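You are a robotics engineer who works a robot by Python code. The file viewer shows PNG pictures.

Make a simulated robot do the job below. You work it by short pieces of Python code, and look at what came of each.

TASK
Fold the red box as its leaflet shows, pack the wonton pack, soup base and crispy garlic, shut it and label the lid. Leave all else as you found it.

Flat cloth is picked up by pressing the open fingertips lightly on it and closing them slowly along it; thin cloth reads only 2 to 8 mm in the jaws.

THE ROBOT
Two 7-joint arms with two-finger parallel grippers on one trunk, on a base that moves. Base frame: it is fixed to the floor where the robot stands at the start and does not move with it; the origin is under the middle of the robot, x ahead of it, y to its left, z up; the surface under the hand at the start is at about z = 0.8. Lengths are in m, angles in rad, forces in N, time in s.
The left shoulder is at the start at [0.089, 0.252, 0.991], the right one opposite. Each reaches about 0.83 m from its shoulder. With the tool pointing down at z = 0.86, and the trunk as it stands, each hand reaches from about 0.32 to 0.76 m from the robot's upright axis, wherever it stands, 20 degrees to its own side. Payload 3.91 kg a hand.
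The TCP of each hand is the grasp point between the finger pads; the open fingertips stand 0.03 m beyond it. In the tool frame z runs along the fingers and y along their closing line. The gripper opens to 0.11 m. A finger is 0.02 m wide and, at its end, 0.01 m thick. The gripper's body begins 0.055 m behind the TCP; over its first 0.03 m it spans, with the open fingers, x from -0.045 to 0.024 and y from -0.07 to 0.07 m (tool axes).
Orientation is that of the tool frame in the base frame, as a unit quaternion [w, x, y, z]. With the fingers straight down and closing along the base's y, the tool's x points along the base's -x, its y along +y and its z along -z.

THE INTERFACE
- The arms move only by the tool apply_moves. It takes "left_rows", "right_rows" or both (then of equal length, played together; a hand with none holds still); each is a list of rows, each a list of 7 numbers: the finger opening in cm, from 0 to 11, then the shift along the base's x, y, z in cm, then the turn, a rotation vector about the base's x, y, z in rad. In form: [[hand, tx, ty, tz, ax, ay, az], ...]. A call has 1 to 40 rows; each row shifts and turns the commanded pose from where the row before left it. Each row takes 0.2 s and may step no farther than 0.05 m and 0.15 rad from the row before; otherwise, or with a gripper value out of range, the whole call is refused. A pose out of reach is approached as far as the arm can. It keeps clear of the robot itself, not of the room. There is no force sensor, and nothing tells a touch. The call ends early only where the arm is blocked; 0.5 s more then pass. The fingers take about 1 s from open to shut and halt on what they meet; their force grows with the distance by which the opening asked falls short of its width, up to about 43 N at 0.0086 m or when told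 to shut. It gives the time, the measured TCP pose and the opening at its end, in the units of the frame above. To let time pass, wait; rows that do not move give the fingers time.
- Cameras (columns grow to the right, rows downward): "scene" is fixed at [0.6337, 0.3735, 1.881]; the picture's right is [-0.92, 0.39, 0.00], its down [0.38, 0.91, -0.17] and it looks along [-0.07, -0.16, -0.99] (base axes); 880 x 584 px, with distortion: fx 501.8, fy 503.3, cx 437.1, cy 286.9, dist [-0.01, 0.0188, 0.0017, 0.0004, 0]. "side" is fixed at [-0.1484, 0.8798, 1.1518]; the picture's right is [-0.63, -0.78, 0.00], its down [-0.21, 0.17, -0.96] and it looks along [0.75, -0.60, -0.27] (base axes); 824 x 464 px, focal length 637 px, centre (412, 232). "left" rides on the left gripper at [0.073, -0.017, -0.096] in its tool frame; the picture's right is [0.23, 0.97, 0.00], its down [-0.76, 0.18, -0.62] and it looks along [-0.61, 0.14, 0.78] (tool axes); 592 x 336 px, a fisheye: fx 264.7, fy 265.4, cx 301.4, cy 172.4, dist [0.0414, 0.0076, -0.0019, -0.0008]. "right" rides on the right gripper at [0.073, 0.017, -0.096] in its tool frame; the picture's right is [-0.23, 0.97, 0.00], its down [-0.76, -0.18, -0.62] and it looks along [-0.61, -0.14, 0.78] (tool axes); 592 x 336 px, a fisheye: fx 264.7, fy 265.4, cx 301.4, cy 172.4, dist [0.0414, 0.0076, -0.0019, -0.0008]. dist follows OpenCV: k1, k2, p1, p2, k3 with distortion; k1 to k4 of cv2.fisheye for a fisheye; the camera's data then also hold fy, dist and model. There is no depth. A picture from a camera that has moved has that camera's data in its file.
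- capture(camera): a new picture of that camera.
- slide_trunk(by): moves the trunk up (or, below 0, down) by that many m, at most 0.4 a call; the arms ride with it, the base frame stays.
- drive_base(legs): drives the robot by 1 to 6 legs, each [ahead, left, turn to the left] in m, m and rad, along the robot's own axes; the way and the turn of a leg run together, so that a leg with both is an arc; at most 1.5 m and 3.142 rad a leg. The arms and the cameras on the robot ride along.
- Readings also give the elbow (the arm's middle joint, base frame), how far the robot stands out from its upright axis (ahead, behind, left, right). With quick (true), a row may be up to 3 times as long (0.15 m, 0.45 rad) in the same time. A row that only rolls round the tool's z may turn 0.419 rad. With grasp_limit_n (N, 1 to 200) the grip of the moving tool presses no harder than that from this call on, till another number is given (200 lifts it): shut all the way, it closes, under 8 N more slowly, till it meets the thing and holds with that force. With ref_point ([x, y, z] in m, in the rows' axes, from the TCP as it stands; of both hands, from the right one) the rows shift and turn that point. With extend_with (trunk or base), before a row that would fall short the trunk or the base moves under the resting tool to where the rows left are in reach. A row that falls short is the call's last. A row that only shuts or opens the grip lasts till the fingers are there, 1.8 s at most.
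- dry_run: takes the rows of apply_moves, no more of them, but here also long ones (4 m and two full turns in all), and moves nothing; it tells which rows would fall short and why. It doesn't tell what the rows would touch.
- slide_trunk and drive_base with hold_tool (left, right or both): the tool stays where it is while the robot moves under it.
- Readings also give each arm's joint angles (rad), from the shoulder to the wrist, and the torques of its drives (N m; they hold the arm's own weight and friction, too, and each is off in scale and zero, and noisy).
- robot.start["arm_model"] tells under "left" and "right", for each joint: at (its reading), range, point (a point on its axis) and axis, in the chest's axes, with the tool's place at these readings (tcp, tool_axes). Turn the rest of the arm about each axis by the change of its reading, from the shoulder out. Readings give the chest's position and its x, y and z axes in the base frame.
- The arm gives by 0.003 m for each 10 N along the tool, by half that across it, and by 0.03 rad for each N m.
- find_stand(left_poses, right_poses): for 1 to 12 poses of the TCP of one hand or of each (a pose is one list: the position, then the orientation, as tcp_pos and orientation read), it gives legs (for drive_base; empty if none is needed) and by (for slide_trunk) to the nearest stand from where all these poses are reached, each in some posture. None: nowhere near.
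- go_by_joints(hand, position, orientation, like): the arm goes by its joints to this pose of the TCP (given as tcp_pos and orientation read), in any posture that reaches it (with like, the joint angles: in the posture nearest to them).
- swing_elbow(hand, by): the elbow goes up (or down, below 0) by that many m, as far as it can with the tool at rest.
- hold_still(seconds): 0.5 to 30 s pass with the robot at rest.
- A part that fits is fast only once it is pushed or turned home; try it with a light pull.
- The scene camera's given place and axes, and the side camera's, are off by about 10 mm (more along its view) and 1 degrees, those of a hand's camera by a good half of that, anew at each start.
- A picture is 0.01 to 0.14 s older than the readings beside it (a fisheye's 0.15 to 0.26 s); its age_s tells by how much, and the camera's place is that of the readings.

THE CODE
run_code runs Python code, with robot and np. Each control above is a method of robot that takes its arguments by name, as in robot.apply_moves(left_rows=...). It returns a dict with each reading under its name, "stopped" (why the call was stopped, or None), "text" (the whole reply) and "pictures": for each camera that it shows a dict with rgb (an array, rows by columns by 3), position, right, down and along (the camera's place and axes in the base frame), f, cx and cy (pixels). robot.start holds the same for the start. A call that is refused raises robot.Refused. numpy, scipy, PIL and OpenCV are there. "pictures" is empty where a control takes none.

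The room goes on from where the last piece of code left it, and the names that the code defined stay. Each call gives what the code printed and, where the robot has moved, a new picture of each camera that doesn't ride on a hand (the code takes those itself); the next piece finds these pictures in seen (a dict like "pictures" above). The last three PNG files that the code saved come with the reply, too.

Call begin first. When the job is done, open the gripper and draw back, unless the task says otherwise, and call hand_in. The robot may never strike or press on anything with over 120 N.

Request:
begin()

```text
The code runs in /workdir/runs/start0.
time: 0.0
left_tcp_pos: [0.3573, 0.4805, 1.0512]
left_orientation: [0.0, 0.0, 1.0, 0.0]
left_finger_gap: 0.1099
left_joint angles: [0.949, 2.063, 0.084, 1.859, 2.159, -1.812, 0.302]
left_joint torques: [4.68, 12.17, 6.78, -4.15, -0.05, -0.08, 0.04]
left_elbow: [0.0686, 0.5438, 1.1519]
right_tcp_pos: [0.4263, 0.0742, 1.0524]
right_orientation: [0.002, 0.0, 1.0, 0.0]
right_finger_gap: 0.1099
right_joint angles: [2.515, -0.07, -1.143, 1.388, -1.312, 2.011, -1.559]
right_joint torques: [23.24, 2.54, 8.84, -1.52, -0.03, -0.06, 0.24]
right_elbow: [0.3969, -0.2032, 1.103]
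trunk travel left (down, up): [-0.25, 0.264]
robot x, y, heading: [0.0014, 0.0026, 0.004]
stands out: [0.486, 0.321, 0.619, 0.312]
chest position: [0.0741, 0.0003, 1.0032]
chest axes: [[0.8068, 0.0, -0.5908], [0.0, 1.0, 0.0], [0.5908, 0.0, 0.8068]]
at 0 s; pictures: scene, side
```

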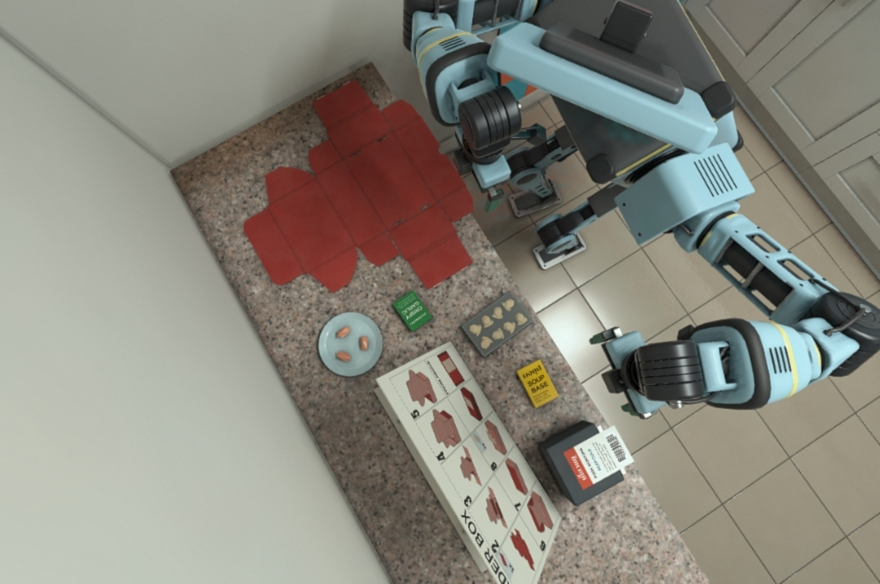

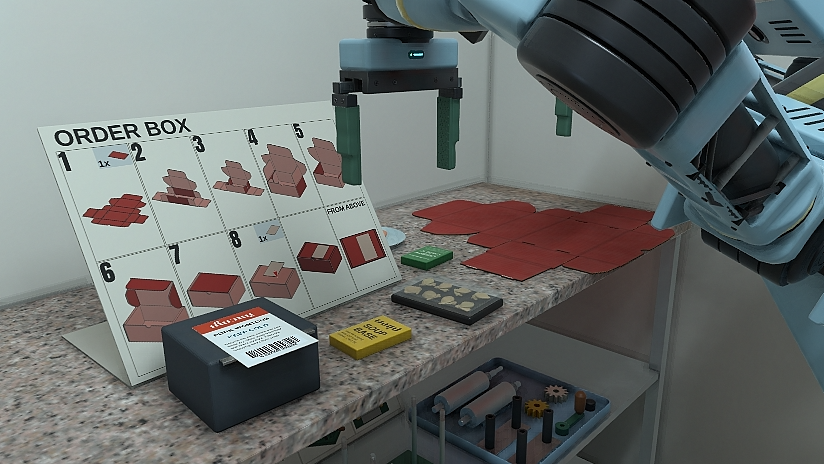

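```python
import cv2, numpy as np
from PIL import Image
import os
print(os.getcwd())
print(robot.start.keys())
for k,v in robot.start.items():
    if k not in ('pictures','text'): print(k, v)
def save(name, arr, scale=1, crop=None):
    a = arr
    if crop is not None:
        x0,y0,x1,y1 = crop
        a = a[y0:y1, x0:x1]
    if scale!=1:
        a = cv2.resize(a, None, fx=scale, fy=scale, interpolation=cv2.INTER_CUBIC)
    Image.fromarray(a).save(name)
P = robot.start['pictures']
for k,v in P.items():
    print(k, {kk:vv for kk,vv in v.items() if kk!='rgb'})
save('side_leaf.png', P['side']['rgb'], 3.5, (30,90,420,400))
l = robot.capture(camera='left'); r = robot.capture(camera='right')
print(l['text'])
save('l.png', l['pictures']['left']['rgb'],2)
save('r.png', r['pictures']['right']['rgb'],2)
```

```text
/workdir/runs/start0
dict_keys(['stopped', 'text', 'time', 'left_tcp_pos', 'left_orientation', 'left_finger_gap', 'left_joint angles', 'left_joint torques', 'left_elbow', 'right_tcp_pos', 'right_orientation', 'right_finger_gap', 'right_joint angles', 'right_joint torques', 'right_elbow', 'trunk travel left (down, up)', 'robot x, y, heading', 'stands out', 'chest position', 'chest axes', 'pictures', 'arm_model'])
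stopped None
time 0.0
left_tcp_pos [0.3573, 0.4805, 1.0512]
left_orientation [0.0, 0.0, 1.0, 0.0]
left_finger_gap 0.1099
left_joint angles [0.949, 2.063, 0.084, 1.859, 2.159, -1.812, 0.302]
left_joint torques [4.68, 12.17, 6.78, -4.15, -0.05, -0.08, 0.04]
left_elbow [0.0686, 0.5438, 1.1519]
right_tcp_pos [0.4263, 0.0742, 1.0524]
right_orientation [0.002, 0.0, 1.0, 0.0]
right_finger_gap 0.1099
right_joint angles [2.515, -0.07, -1.143, 1.388, -1.312, 2.011, -1.559]
right_joint torques [23.24, 2.54, 8.84, -1.52, -0.03, -0.06, 0.24]
right_elbow [0.3969, -0.2032, 1.103]
trunk travel left (down, up) [-0.25, 0.264]
robot x, y, heading [0.0014, 0.0026, 0.004]
stands out [0.486, 0.321, 0.619, 0.312]
chest position [0.0741, 0.0003, 1.0032]
chest axes [[0.8068, 0.0, -0.5908], [0.0, 1.0, 0.0], [0.5908, 0.0, 0.8068]]
arm_model {'left': {'at': [0.94928, 2.06333, 0.08447, 1.85878, 2.1588, -1.81113, 0.30177], 'range': [[-1.15192, 2.96706], [-0.40143, 2.56563], [-2.56563, 2.56563], [0.03491, 2.51327], [-2.86234, 2.86234], [-2.00713, 2.00713], [-3.00197, 3.00197]], 'point': [[0.02, 0.182, 0.0], [0.02, 0.252, 0.0], [-0.0184, 0.34, 0.0275], [-0.0924, 0.544, 0.1172], [-0.0393, 0.5407, 0.2052], [0.0876, 0.4804, 0.3598], [0.1201, 0.4804, 0.3154]], 'axis': [[0.0, -1.0, 0.0], [0.5822, 0.0, 0.813], [0.3845, -0.8811, -0.2753], [0.763, 0.4712, -0.4425], [-0.6074, 0.2885, -0.7401], [-0.2393, -0.9549, -0.1758], [-0.5912, -0.0004, 0.8065]], 'slides': [False, False, False, False, False, False, False], 'tcp': [0.1999, 0.4805, 0.2065], 'tool_axes': [[-0.8065, -0.0003, -0.5912], [-0.0004, 1.0, 0.0001], [0.5912, 0.0004, -0.8065]]}, 'right': {'at': [2.51467, -0.06981, -1.14284, 1.38719, -1.31214, 2.00992, -1.55893], 'range': [[-1.15192, 2.96706], [-0.40143, 2.56563], [-2.56563, 2.56563], [0.03491, 2.51327],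 [-2.86234, 2.86234], [-2.00713, 2.00713], [-3.00197, 3.00197]], 'point': [[0.02, -0.182, 0.0], [0.02, -0.252, 0.0], [0.0784, -0.245, 0.0807], [0.2036, -0.2016, 0.2746], [0.1973, -0.1155, 0.3305], [0.1429, 0.0735, 0.4007], [0.1755, 0.0735, 0.3564]], 'axis': [[0.0, -1.0, 0.0], [0.8099, 0.0, -0.5866], [0.5852, 0.0697, 0.8079], [-0.7199, -0.414, 0.5572], [-0.2602, 0.9051, 0.3363], [-0.8062, -0.012, -0.5915], [0.5916, -0.0001, -0.8063]], 'slides': [False, False, False, False, False, False, False], 'tcp': [0.2553, 0.0735, 0.2475], 'tool_axes': [[-0.8063, -0.0001, -0.5916], [0.0, 1.0, -0.0001], [0.5916, -0.0001, -0.8063]]}}
scene {'position': array([0.6337, 0.3735, 1.881 ]), 'right': array([-0.9229,  0.3851,  0.    ]), 'down': array([ 0.3793,  0.9091, -0.1721]), 'along': array([-0.0663, -0.1588, -0.9851]), 'f': 501.8, 'cx': 437.1, 'cy': 286.9, 'fy': 503.3, 'dist': array([-0.01  ,  0.0188,  0.0017,  0.0004,  0.    ]), 'model': 'radial', 'age_s': 0.018}
right {'position': array([0.3524, 0.091 , 1.1485]), 'right': array([2.281e-01, 9.737e-01, 2.000e-04]), 'down': array([ 0.7607, -0.1784,  0.6242]), 'along': array([ 0.6078, -0.1422, -0.7812]), 'f': 264.7, 'cx': 301.4, 'cy': 172.4, 'fy': 265.4, 'dist': array([ 0.0414,  0.0076, -0.0019, -0.0008]), 'model': 'fisheye', 'age_s': 0.19}
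left {'position': array([0.2836, 0.4629, 1.148 ]), 'right': array([-0.2267,  0.974 ,  0.0018]), 'down': array([0.7614, 0.1761, 0.6238]), 'along': array([ 0.6073,  0.1429, -0.7815]), 'f': 264.7, 'cx': 301.4, 'cy': 172.4, 'fy': 265.4, 'dist': array([ 0.0414,  0.0076, -0.0019, -0.0008]), 'model': 'fisheye', 'age_s': 0.184}
side {'position': array([-0.1484,  0.8798,  1.1518]), 'right': array([-0.6292, -0.7773,  0.    ]), 'down': array([-0.2137,  0.173 , -0.9615]), 'along': array([ 0.7473, -0.6049, -0.2749]), 'f': 637.4, 'cx': 412.0, 'cy': 232.0, 'age_s': 0.022}
taken
at 0 s; pictures: side_leaf.png, l.png, r.png
```

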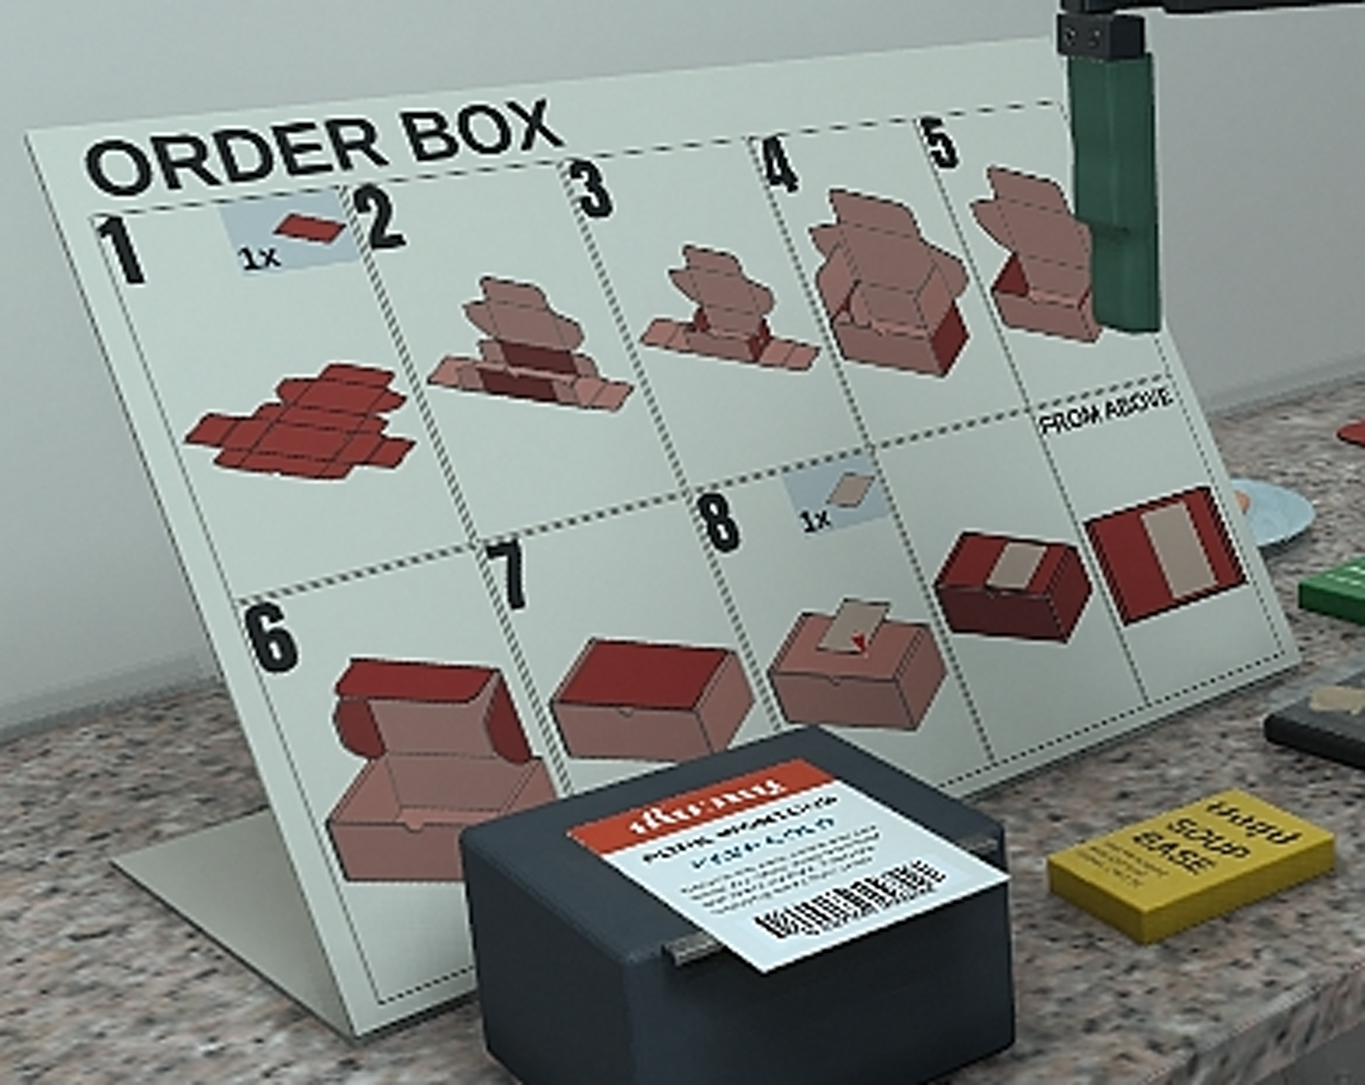

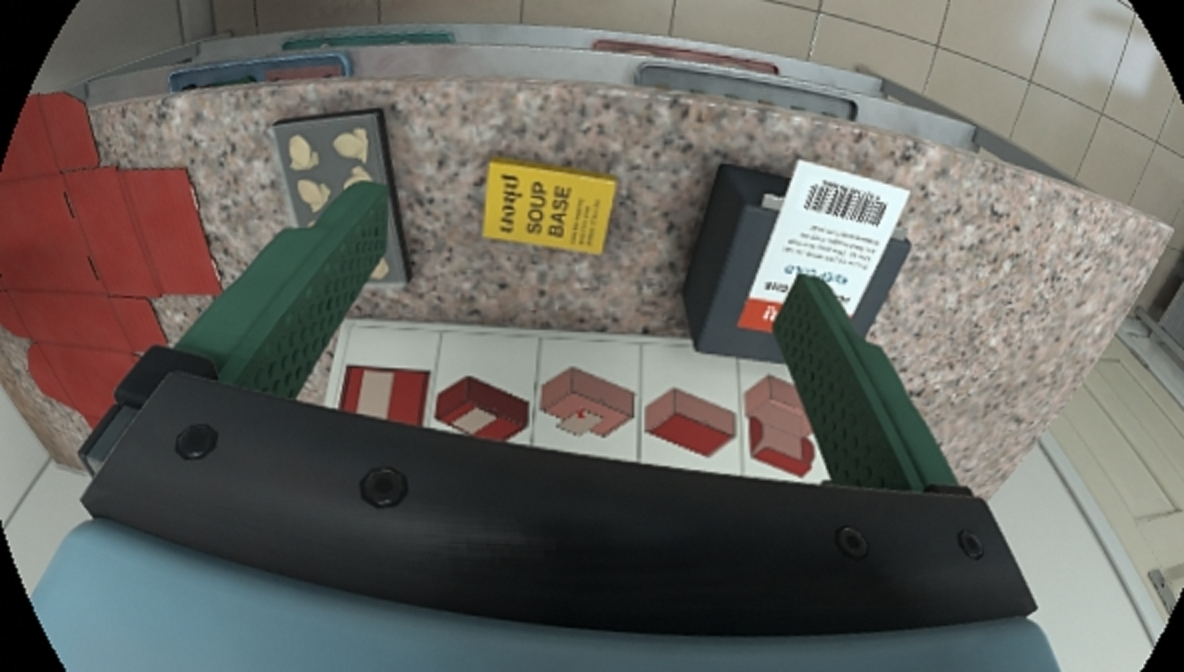

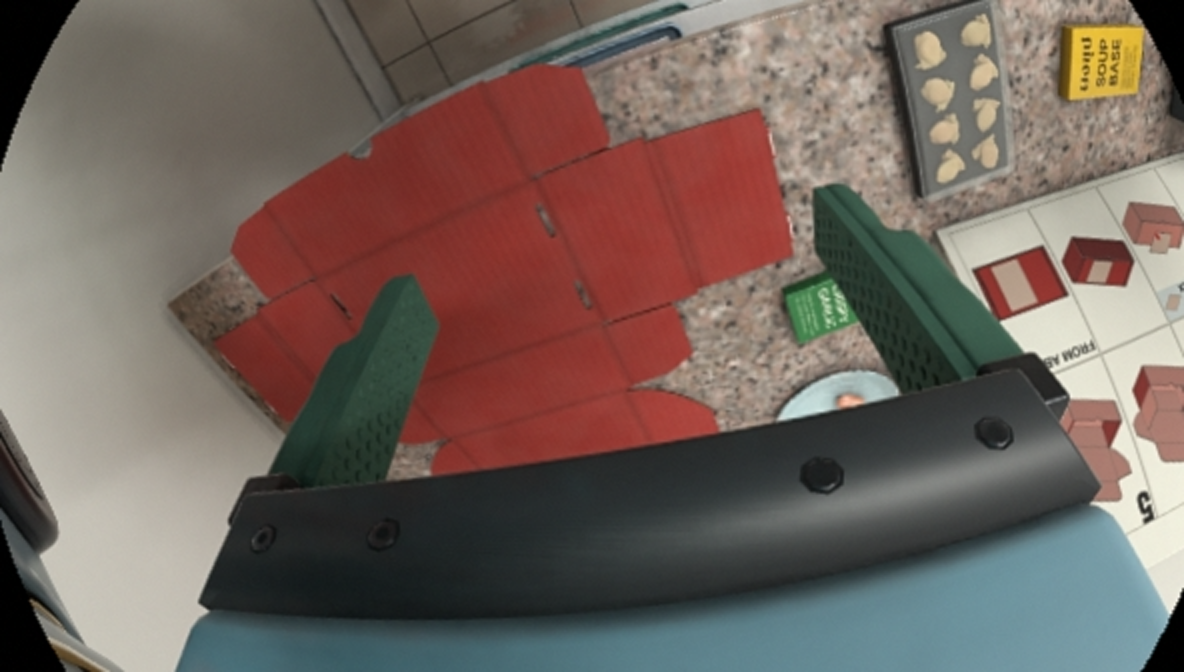

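```python
from scipy.spatial.transform import Rotation as Rot
def Rc(c): return np.array([c['right'],c['down'],c['along']])
def proj(c, X):
    X = np.asarray(X,float); sh = X.shape[:-1]
    X = X.reshape(-1,3)
    p = (X - c['position'])@Rc(c).T
    fx = c['f']; fy = c.get('fy',fx)
    m = c.get('model',None)
    if m=='fisheye':
        r = np.hypot(p[:,0],p[:,1]); th = np.arctan2(r,p[:,2]); k=c['dist']
        td = th*(1+k[0]*th**2+k[1]*th**4+k[2]*th**6+k[3]*th**8)
        s = td/np.maximum(r,1e-9)
        u = fx*p[:,0]*s+c['cx']; v = fy*p[:,1]*s+c['cy']
    else:
        x = p[:,0]/p[:,2]; y=p[:,1]/p[:,2]
        if m=='radial':
            k1,k2,p1,p2,k3 = c['dist']; r2=x*x+y*y
            d = 1+k1*r2+k2*r2**2+k3*r2**3
            x,y = x*d+2*p1*x*y+p2*(r2+2*x*x), y*d+p1*(r2+2*y*y)+2*p2*x*y
        u = fx*x+c['cx']; v=fy*y+c['cy']
    return np.stack([u,v],-1).reshape(sh+(2,))
def ray(c, uv):
    uv = np.asarray(uv,float).reshape(-1,2)
    fx = c['f']; fy = c.get('fy',fx); m=c.get('model',None)
    x=(uv[:,0]-c['cx'])/fx; y=(uv[:,1]-c['cy'])/fy
    if m=='fisheye':
        td=np.hypot(x,y); th=td.copy(); k=c['dist']
        for _ in range(20):
            f=th*(1+k[0]*th**2+k[1]*th**4+k[2]*th**6+k[3]*th**8)-td
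            df=1+3*k[0]*th**2+5*k[1]*th**4+7*k[2]*th**6+9*k[3]*th**8
            th-=f/df
        s=np.sin(th)/np.maximum(td,1e-9)
        d=np.stack([x*s,y*s,np.cos(th)],-1)
    else:
        if m=='radial':
            K=np.array([[fx,0,c['cx']],[0,fy,c['cy']],[0,0,1]])
            q=cv2.undistortPoints(uv.reshape(-1,1,2),K,np.array(c['dist'])).reshape(-1,2)
            x,y=q[:,0],q[:,1]
        d=np.stack([x,y,np.ones_like(x)],-1)
    d=d@Rc(c)
    return d/np.linalg.norm(d,axis=1,keepdims=True)
def onz(c, uv, z):
    d=ray(c,uv); t=(z-c['position'][2])/d[:,2]
    return c['position']+d*t[:,None]
def tri(obs):
    A=np.zeros((3,3)); b=np.zeros(3)
    for c,uv in obs:
        d=ray(c,uv)[0]; M=np.eye(3)-np.outer(d,d); A+=M; b+=M@c['position']
    X=np.linalg.solve(A,b)
    return X, [np.round(proj(c,X)-np.array(uv),1) for c,uv in obs]
def topview(c, z, x0,x1,y0,y1, res=0.0006, grid=0.05):
    # up = +x, left = +y
    xs=np.arange(x1,x0,-res); ys=np.arange(y1,y0,-res)
    X,Y=np.meshgrid(xs,ys,indexing='ij')
    uv=proj(c,np.stack([X,Y,np.full_like(X,z)],-1)).astype(np.float32)
    im=cv2.remap(c['rgb'],uv[...,0],uv[...,1],cv2.INTER_CUBIC)
    im=np.ascontiguousarray(im)
    if grid:
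        ov=im.copy()
        for x in np.arange(np.ceil(x0/grid)*grid,x1,grid):
            r=int(round((x1-x)/res)); cv2.line(ov,(0,r),(im.shape[1],r),(0,255,255),1); cv2.putText(im,'%.2f'%x,(2,r-2),0,0.45,(255,255,0),1);cv2.putText(ov,'%.2f'%x,(2,r-2),0,0.45,(255,255,0),1)
        for y in np.arange(np.ceil(y0/grid)*grid,y1,grid):
            cc=int(round((y1-y)/res)); cv2.line(ov,(cc,0),(cc,im.shape[0]),(0,255,255),1); cv2.putText(im,'%.2f'%y,(cc+2,12),0,0.45,(255,255,0),1);cv2.putText(ov,'%.2f'%y,(cc+2,12),0,0.45,(255,255,0),1)
        im=cv2.addWeighted(im,0.7,ov,0.3,0)
    return im
S0=P['scene']; D0=P['side']; L0=l['pictures']['left']; R0=r['pictures']['right']
save('top.png', topview(S0,0.8,0.25,0.95,-0.4,0.9,0.001))
save('top2.png', topview(S0,0.8,0.28,0.88,-0.38,0.28,0.0006))
save('top3.png', topview(R0,0.8,0.28,0.88,-0.38,0.28,0.0006))
```

```text
at 0 s; pictures: top.png, top2.png, top3.png
```

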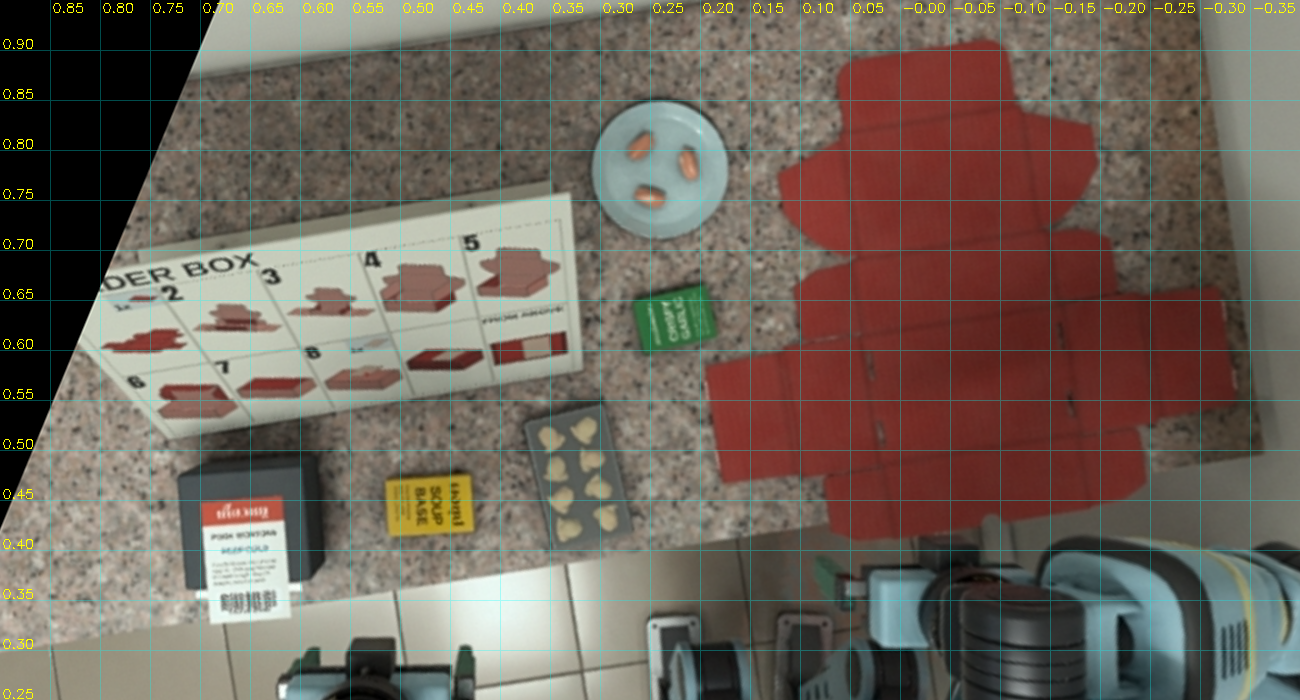

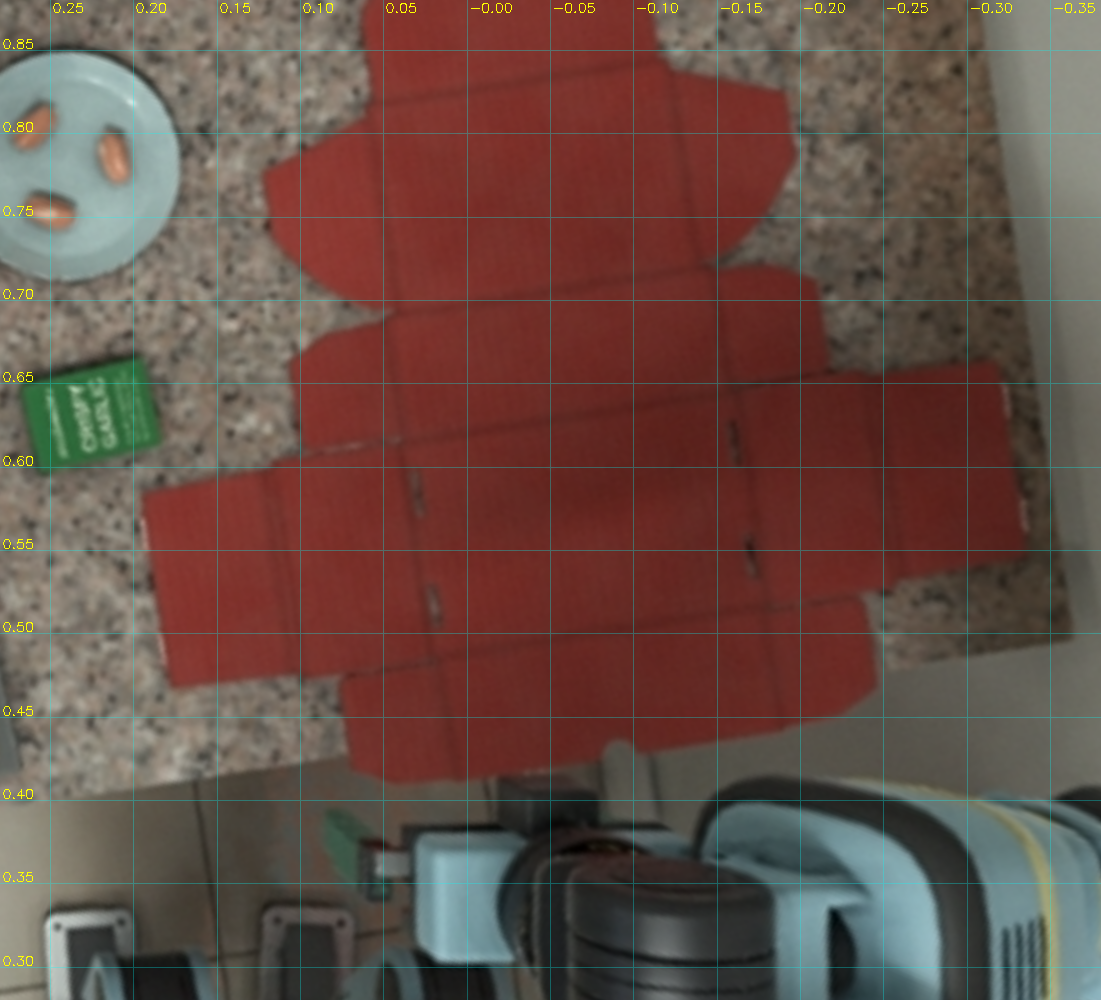

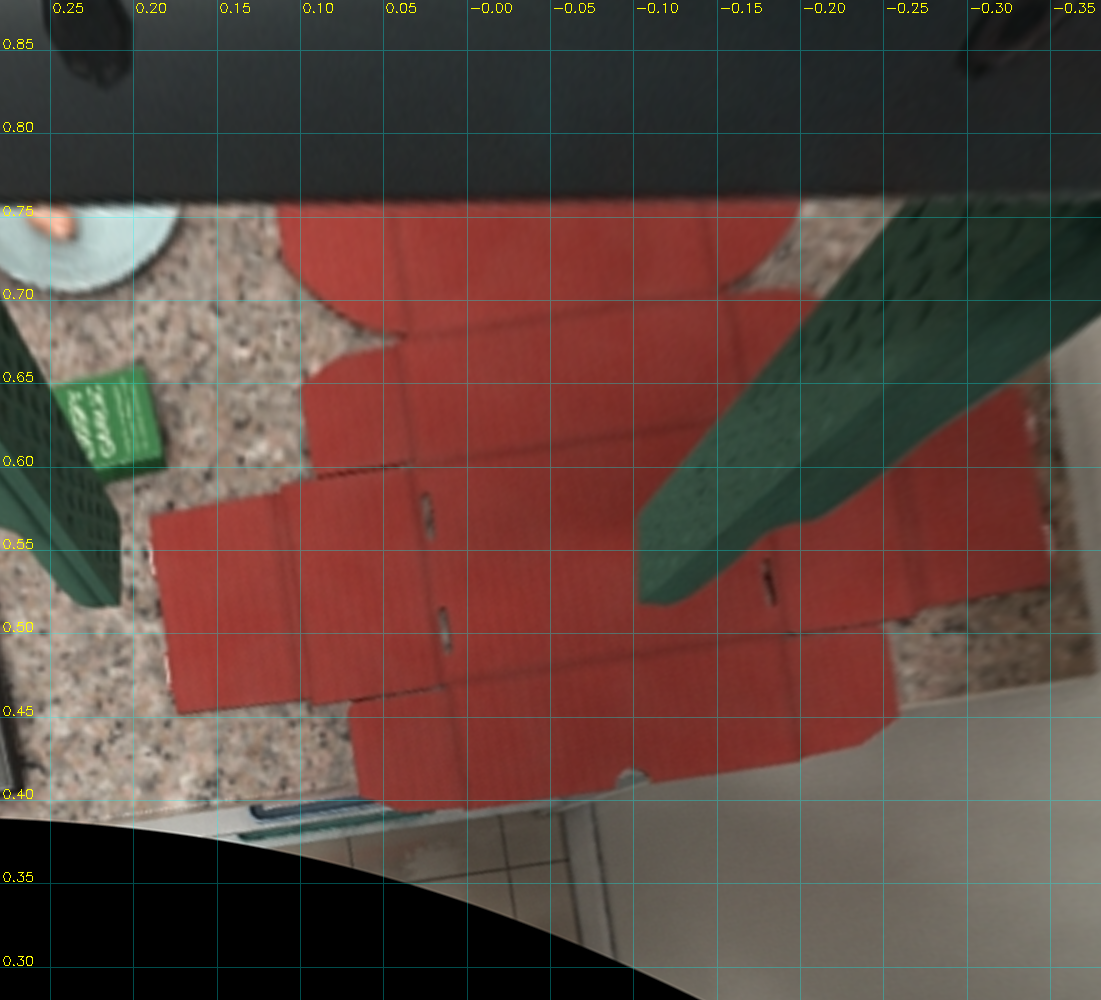

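```python
# leaflet corners: triangulate
c_tl = tri([(D0,(38,127)),(S0,(520,640))])
br,_e = tri([(D0,(401,280)),(S0,(451,342)),(L0,(346/2,319/2)),(R0,(938/2,228/2))]); print(br,_e)
save('sc_leaf.png', S0['rgb'], 4, (360,320,640,584))
save('sc_box.png', S0['rgb'], 4, (230,60,500,310))
save('side_box.png', D0['rgb'], 4, (380,170,700,330))
```

```text
[0.57205961 0.31511744 0.80896899] [array([1.6, 3. ]), array([ 2.3, -4.2]), array([4.4, 2.3]), array([0.6, 5.1])]
at 0 s; pictures: sc_leaf.png, sc_box.png, side_box.png
```

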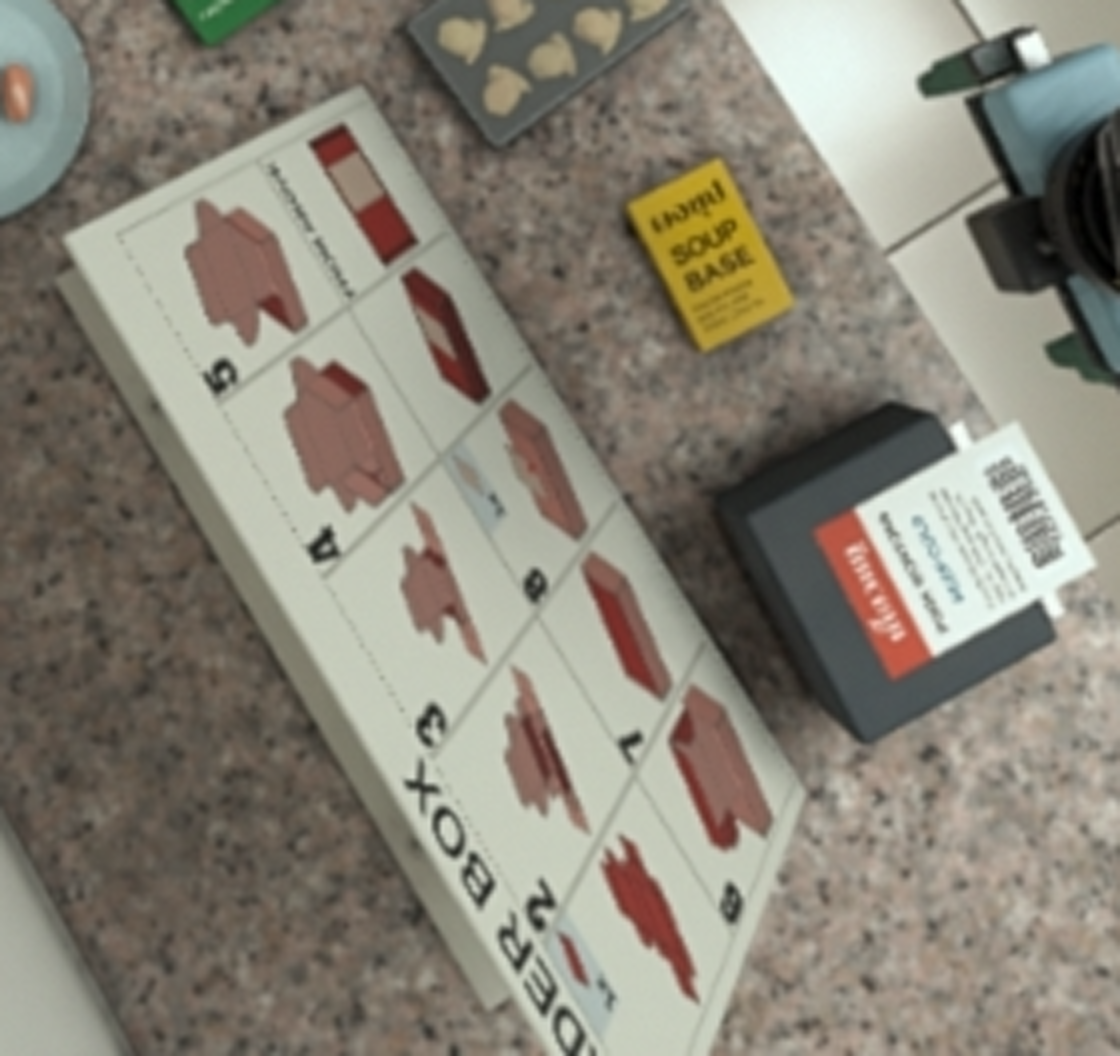

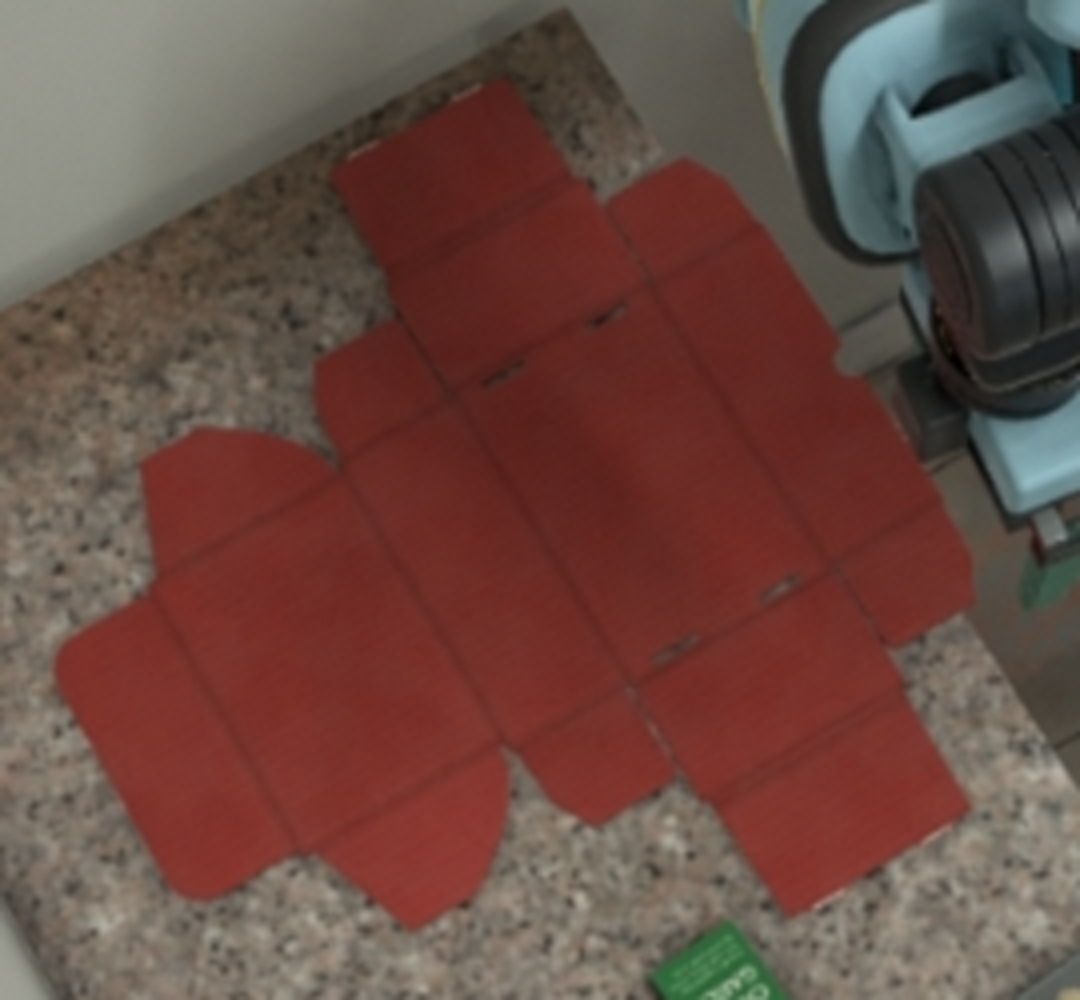

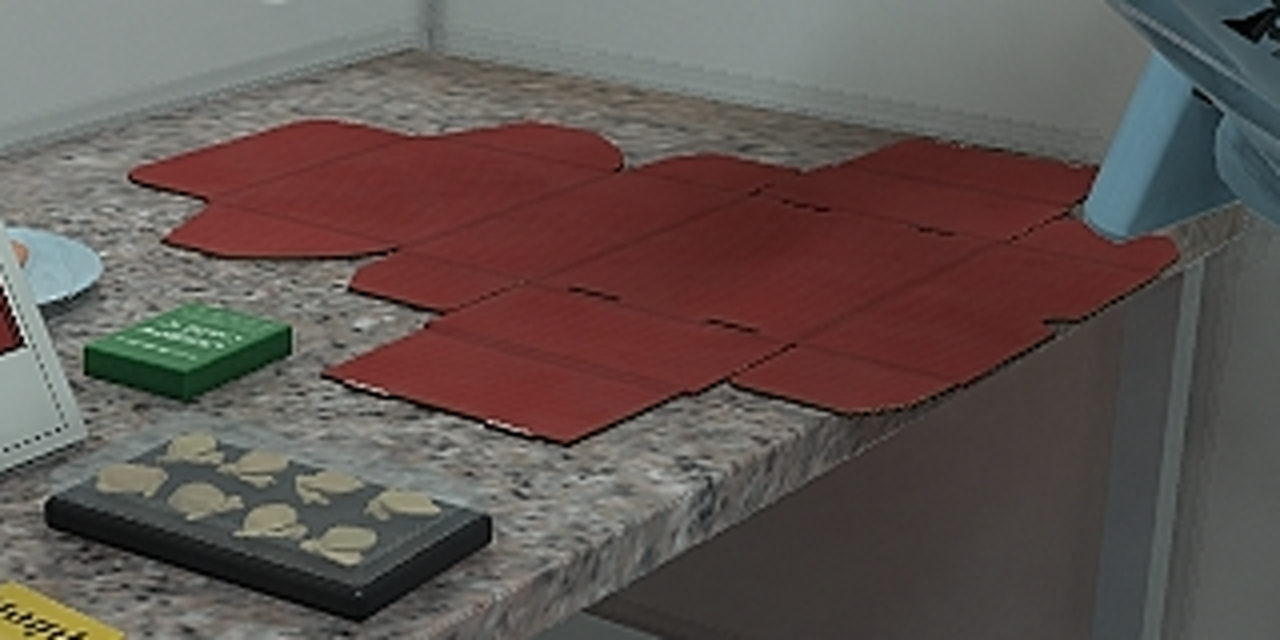

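```python
import pickle, time
def q2R(q): return Rot.from_quat([q[1],q[2],q[3],q[0]])
def R2q(R):
    q=R.as_quat(); return [q[3],q[0],q[1],q[2]]
ST={'last':robot.start}
CMD={h:{'p':np.array(robot.start[h+'_tcp_pos']),'R':q2R(robot.start[h+'_orientation']),'g':11.0} for h in ('left','right')}
def meas(h,r=None):
    r=r or ST['last']; return np.array(r[h+'_tcp_pos']), q2R(r[h+'_orientation'])
def sync(h=None):
    for hh in ([h] if h else ('left','right')):
        CMD[hh]['p'],CMD[hh]['R']=meas(hh)
def _rows(h, wps, ns):
    p,R,g=CMD[h]['p'].copy(),CMD[h]['R'],CMD[h]['g']; rows=[]
    for (p1,R1,g1),n in zip(wps,ns):
        p1=p if p1 is None else np.array(p1,float); R1=R if R1 is None else R1; g1=g if g1 is None else g1
        dp=(p1-p)/n; dr=(R1*R.inv()).as_rotvec()/n
        for i in range(n): rows.append([float(g1)]+list(dp*100)+list(dr))
        p,R,g=p1,R1,g1
    return rows
def _ns(h,wps,v,w):
    p,R=CMD[h]['p'].copy(),CMD[h]['R']; ns=[]
    for (p1,R1,g1) in wps:
        p1=p if p1 is None else np.array(p1,float); R1=R if R1 is None else R1
        ns.append(max(1,int(np.ceil(max(np.linalg.norm(p1-p)/v,(R1*R.inv()).magnitude()/w)-1e-9)))); p,R=p1,R1
    return ns
def plan(L=None,R=None,v=0.03,w=0.12):
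    d={h:x for h,x in (('left',L),('right',R)) if x}
    m=max(len(x) for x in d.values())
    for h in d: d[h]=list(d[h])+[(None,None,None)]*(m-len(d[h]))
    ns=np.max([_ns(h,d[h],v,w) for h in d],axis=0)
    return {h:_rows(h,d[h],ns) for h in d}
def report(hs=('left','right')):
    r=ST['last']
    for h in hs:
        p,R=meas(h)
        print(h,'p',np.round(p,4),'err mm',np.round((p-CMD[h]['p'])*1000,1),'aerr',np.round((R*CMD[h]['R'].inv()).as_rotvec(),3),'gap',r[h+'_finger_gap'],'\n    q',r[h+'_joint angles'],'elb',r[h+'_elbow'])
def go(L=None,R=None,v=0.03,w=0.12,quiet=False,**kw):
    rows=plan(L,R,v,w); n=len(next(iter(rows.values())))
    for i in range(0,n,40):
        r=robot.apply_moves(**{h+'_rows':rows[h][i:i+40] for h in rows},**kw); ST['last']=r
        for h in rows:
            for row in rows[h][i:i+40]:
                CMD[h]['p']=CMD[h]['p']+np.array(row[1:4])/100; CMD[h]['R']=Rot.from_rotvec(row[4:7])*CMD[h]['R']; CMD[h]['g']=row[0]
        if r['stopped']:
            print('STOPPED',r['stopped']); report(list(rows)); 
            for h in rows: sync(h)
            return False
    if not quiet: report(list(rows))
    return True
def dry(L=None,R=None,v=0.05,w=0.15):
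    rows=plan(L,R,v,w)
    r=robot.dry_run(**{h+'_rows':rows[h] for h in rows}); print(r['text']); return r
LOG=[]
def cap(name):
    r=robot.capture(camera=name); c=r['pictures'][name]
    c=dict(c); c['name']=name; c['st']={k:v for k,v in ST['last'].items() if k not in('pictures','text','arm_model')}
    LOG.append(c); return c
DOWN=q2R([0,0,1,0])
def RY(a): return Rot.from_rotvec([0,np.radians(a),0])
def RX(a): return Rot.from_rotvec([np.radians(a),0,0])
def RZ(a): return Rot.from_rotvec([0,0,np.radians(a)])
print(r.keys())
w=[([0.45,0.52,1.02],RY(-45)*DOWN,11)]
dry(L=w)
```

```text
dict_keys(['stopped', 'text', 'taken', 'pictures'])
every row is in reach
at 0 s; pictures: scene, side
```

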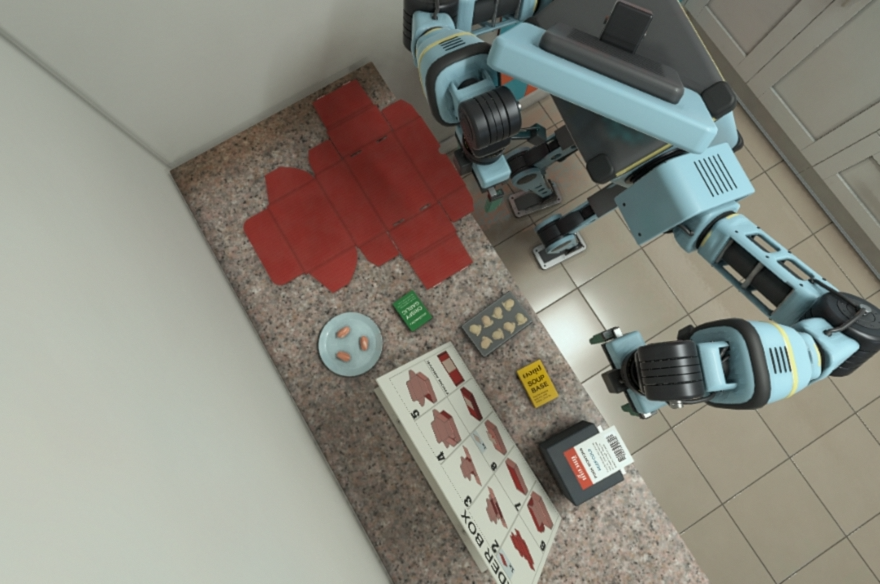

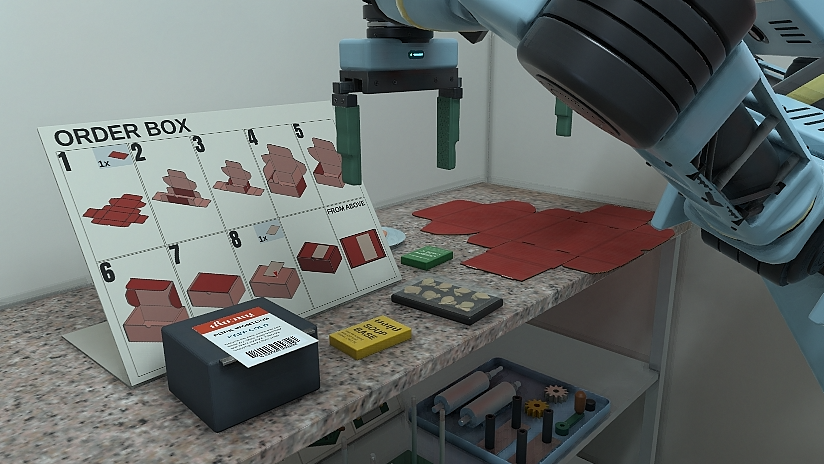

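```python
def persp(c, target, fov=60, size=(1200,800), up=(0,0,1)):
    a=np.array(target,float)-c['position']; a/=np.linalg.norm(a)
    rt=np.cross(a,np.array(up,float)); rt/=np.linalg.norm(rt); dn=np.cross(a,rt)
    f=size[0]/2/np.tan(np.radians(fov/2))
    U,V=np.meshgrid(np.arange(size[0])-size[0]/2,np.arange(size[1])-size[1]/2)
    D=a+U[...,None]*rt/f+V[...,None]*dn/f
    uv=proj(c,c['position']+D).astype(np.float32)
    return cv2.remap(c['rgb'],uv[...,0],uv[...,1],cv2.INTER_CUBIC)
go(L=[([0.47,0.57,1.02],RZ(-5)*RY(-50)*DOWN,11)])
robot.hold_still(seconds=0.5)
c1=cap('left'); save('a.png',persp(c1,[0.6,0.58,0.92],85))
go(L=[([0.51,0.42,1.02],RZ(-5)*RY(-50)*DOWN,11)])
robot.hold_still(seconds=0.5)
c2=cap('left'); save('b.png',persp(c2,[0.62,0.43,0.92],85))
```

```text
left p [0.4679 0.5719 1.0217] err mm [-2.1  1.9  1.7] aerr [0.001 0.003 0.004] gap 0.1099 
    q [1.62, 1.901, -0.696, 1.848, 1.859, -0.949, -0.028] elb [0.0269, 0.5727, 1.0603]
left p [0.5095 0.4209 1.0193] err mm [-0.5  0.9 -0.7] aerr [0.002 0.001 0.007] gap 0.1099 
    q [1.491, 1.433, -0.278, 2.136, 1.349, -1.37, 0.545] elb [0.1476, 0.5803, 0.9793]
at 5 s; pictures: scene, side, a.png, b.png
```

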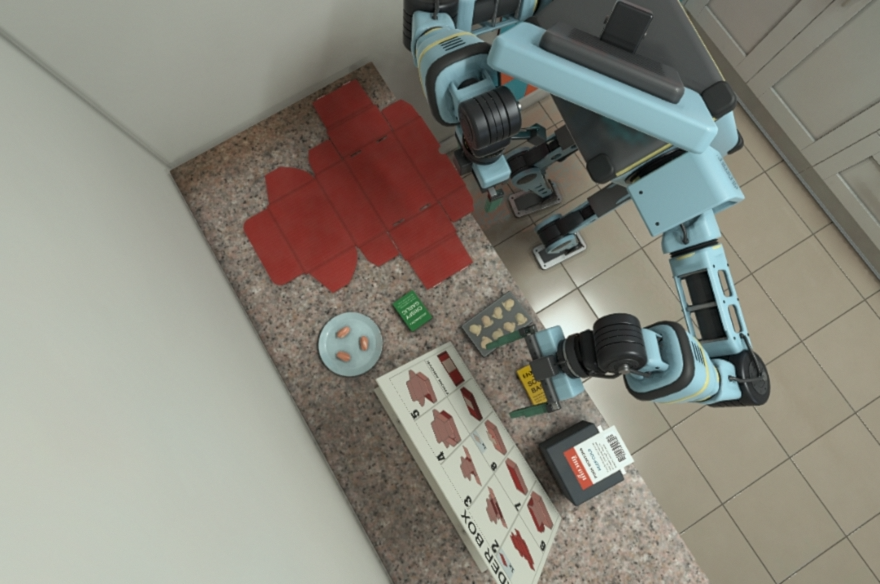

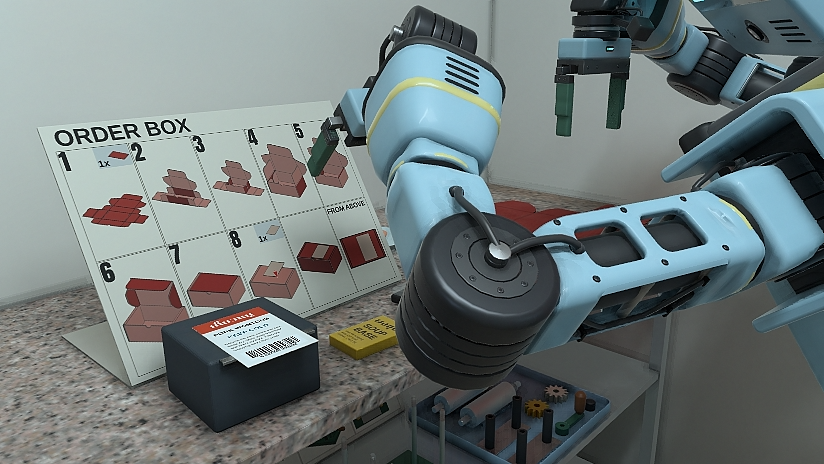

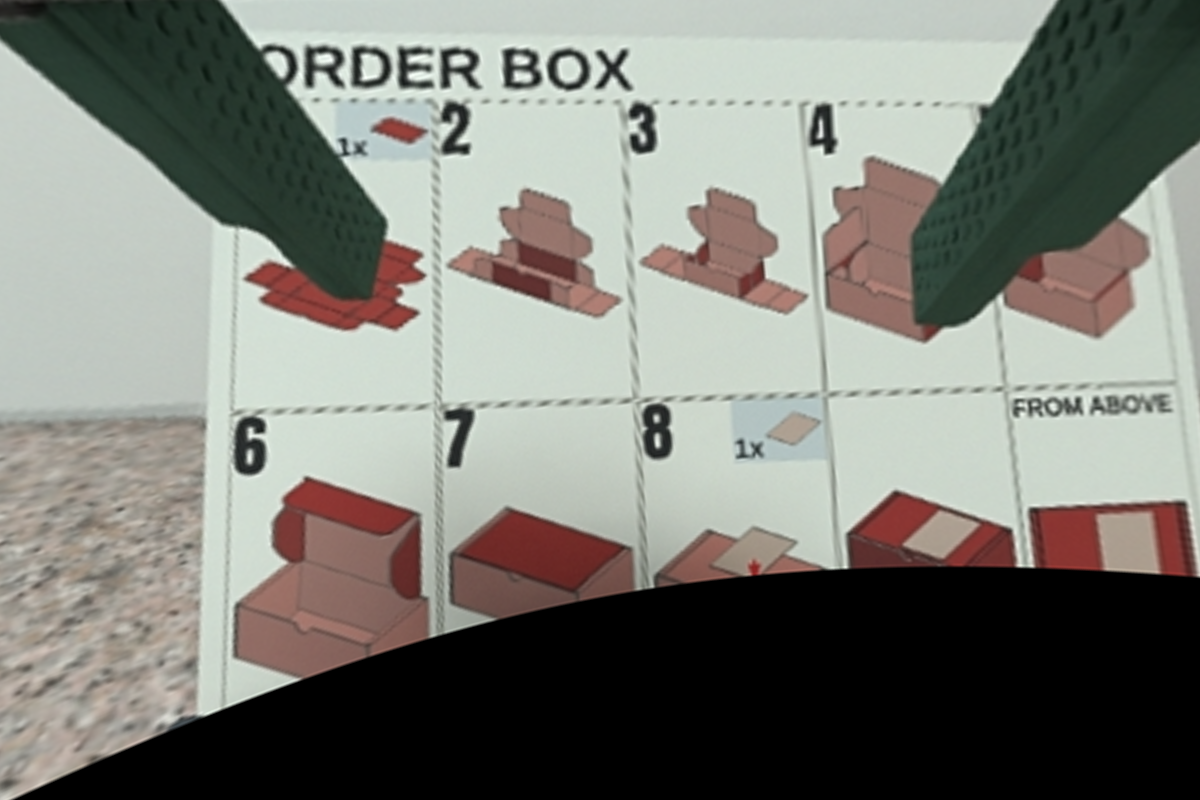

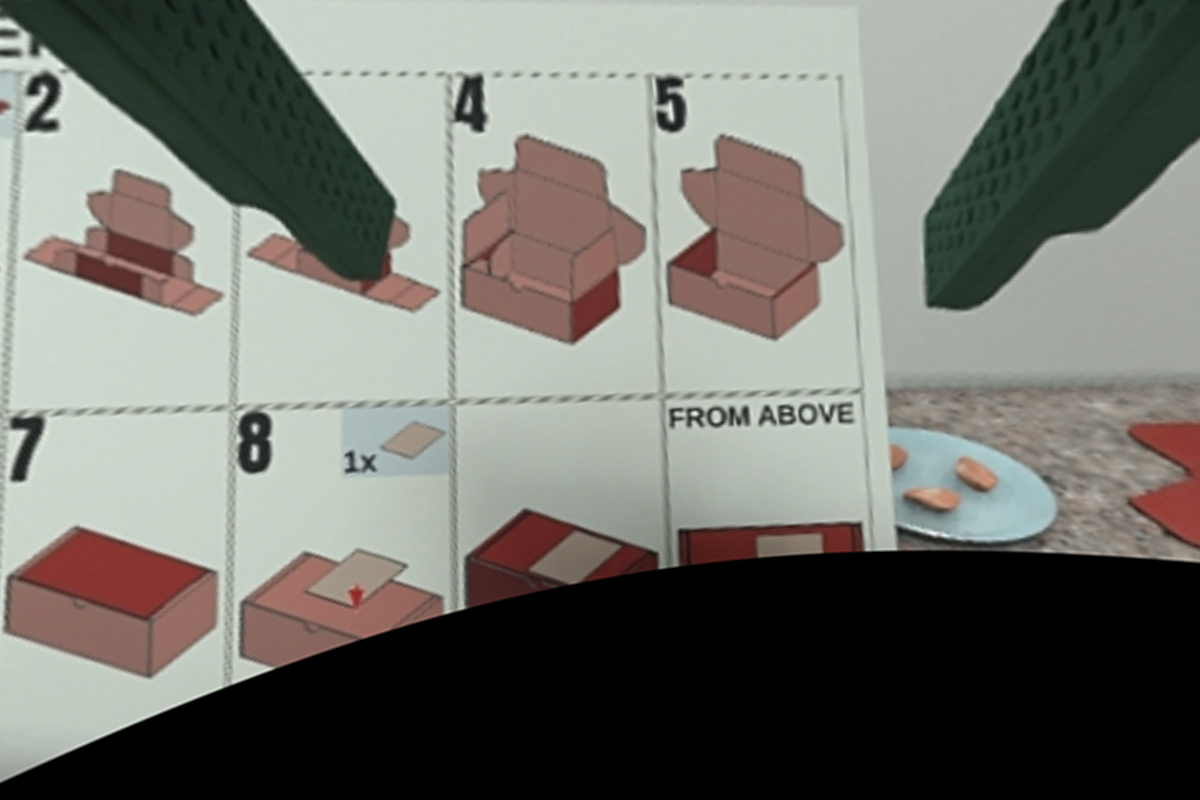

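```python
go(L=[([0.53,0.39,0.935],RZ(-5)*RY(-42)*DOWN,11)])
robot.hold_still(seconds=0.5)
c3=cap('left'); save('a.png',persp(c3,[0.59,0.39,0.88],75))
go(L=[([0.52,0.50,0.96],RZ(-5)*RY(-35)*DOWN,11)])
robot.hold_still(seconds=0.5)
c4=cap('left'); save('b.png',persp(c4,[0.58,0.52,0.87],85))
```

```text
left p [0.5301 0.3895 0.9338] err mm [ 0.1 -0.5 -1.2] aerr [-0.003 -0.002  0.005] gap 0.1099 
    q [1.485, 1.316, -0.464, 2.154, 1.213, -1.401, 0.618] elb [0.1785, 0.5708, 0.9484]
left p [0.5196 0.5008 0.9621] err mm [-0.4  0.8  2.1] aerr [-0.001 -0.003 -0.003] gap 0.1099 
    q [1.478, 1.457, -0.386, 1.857, 1.471, -1.442, 0.251] elb [0.144, 0.5825, 0.9777]
at 8 s; pictures: scene, side, a.png, b.png
```

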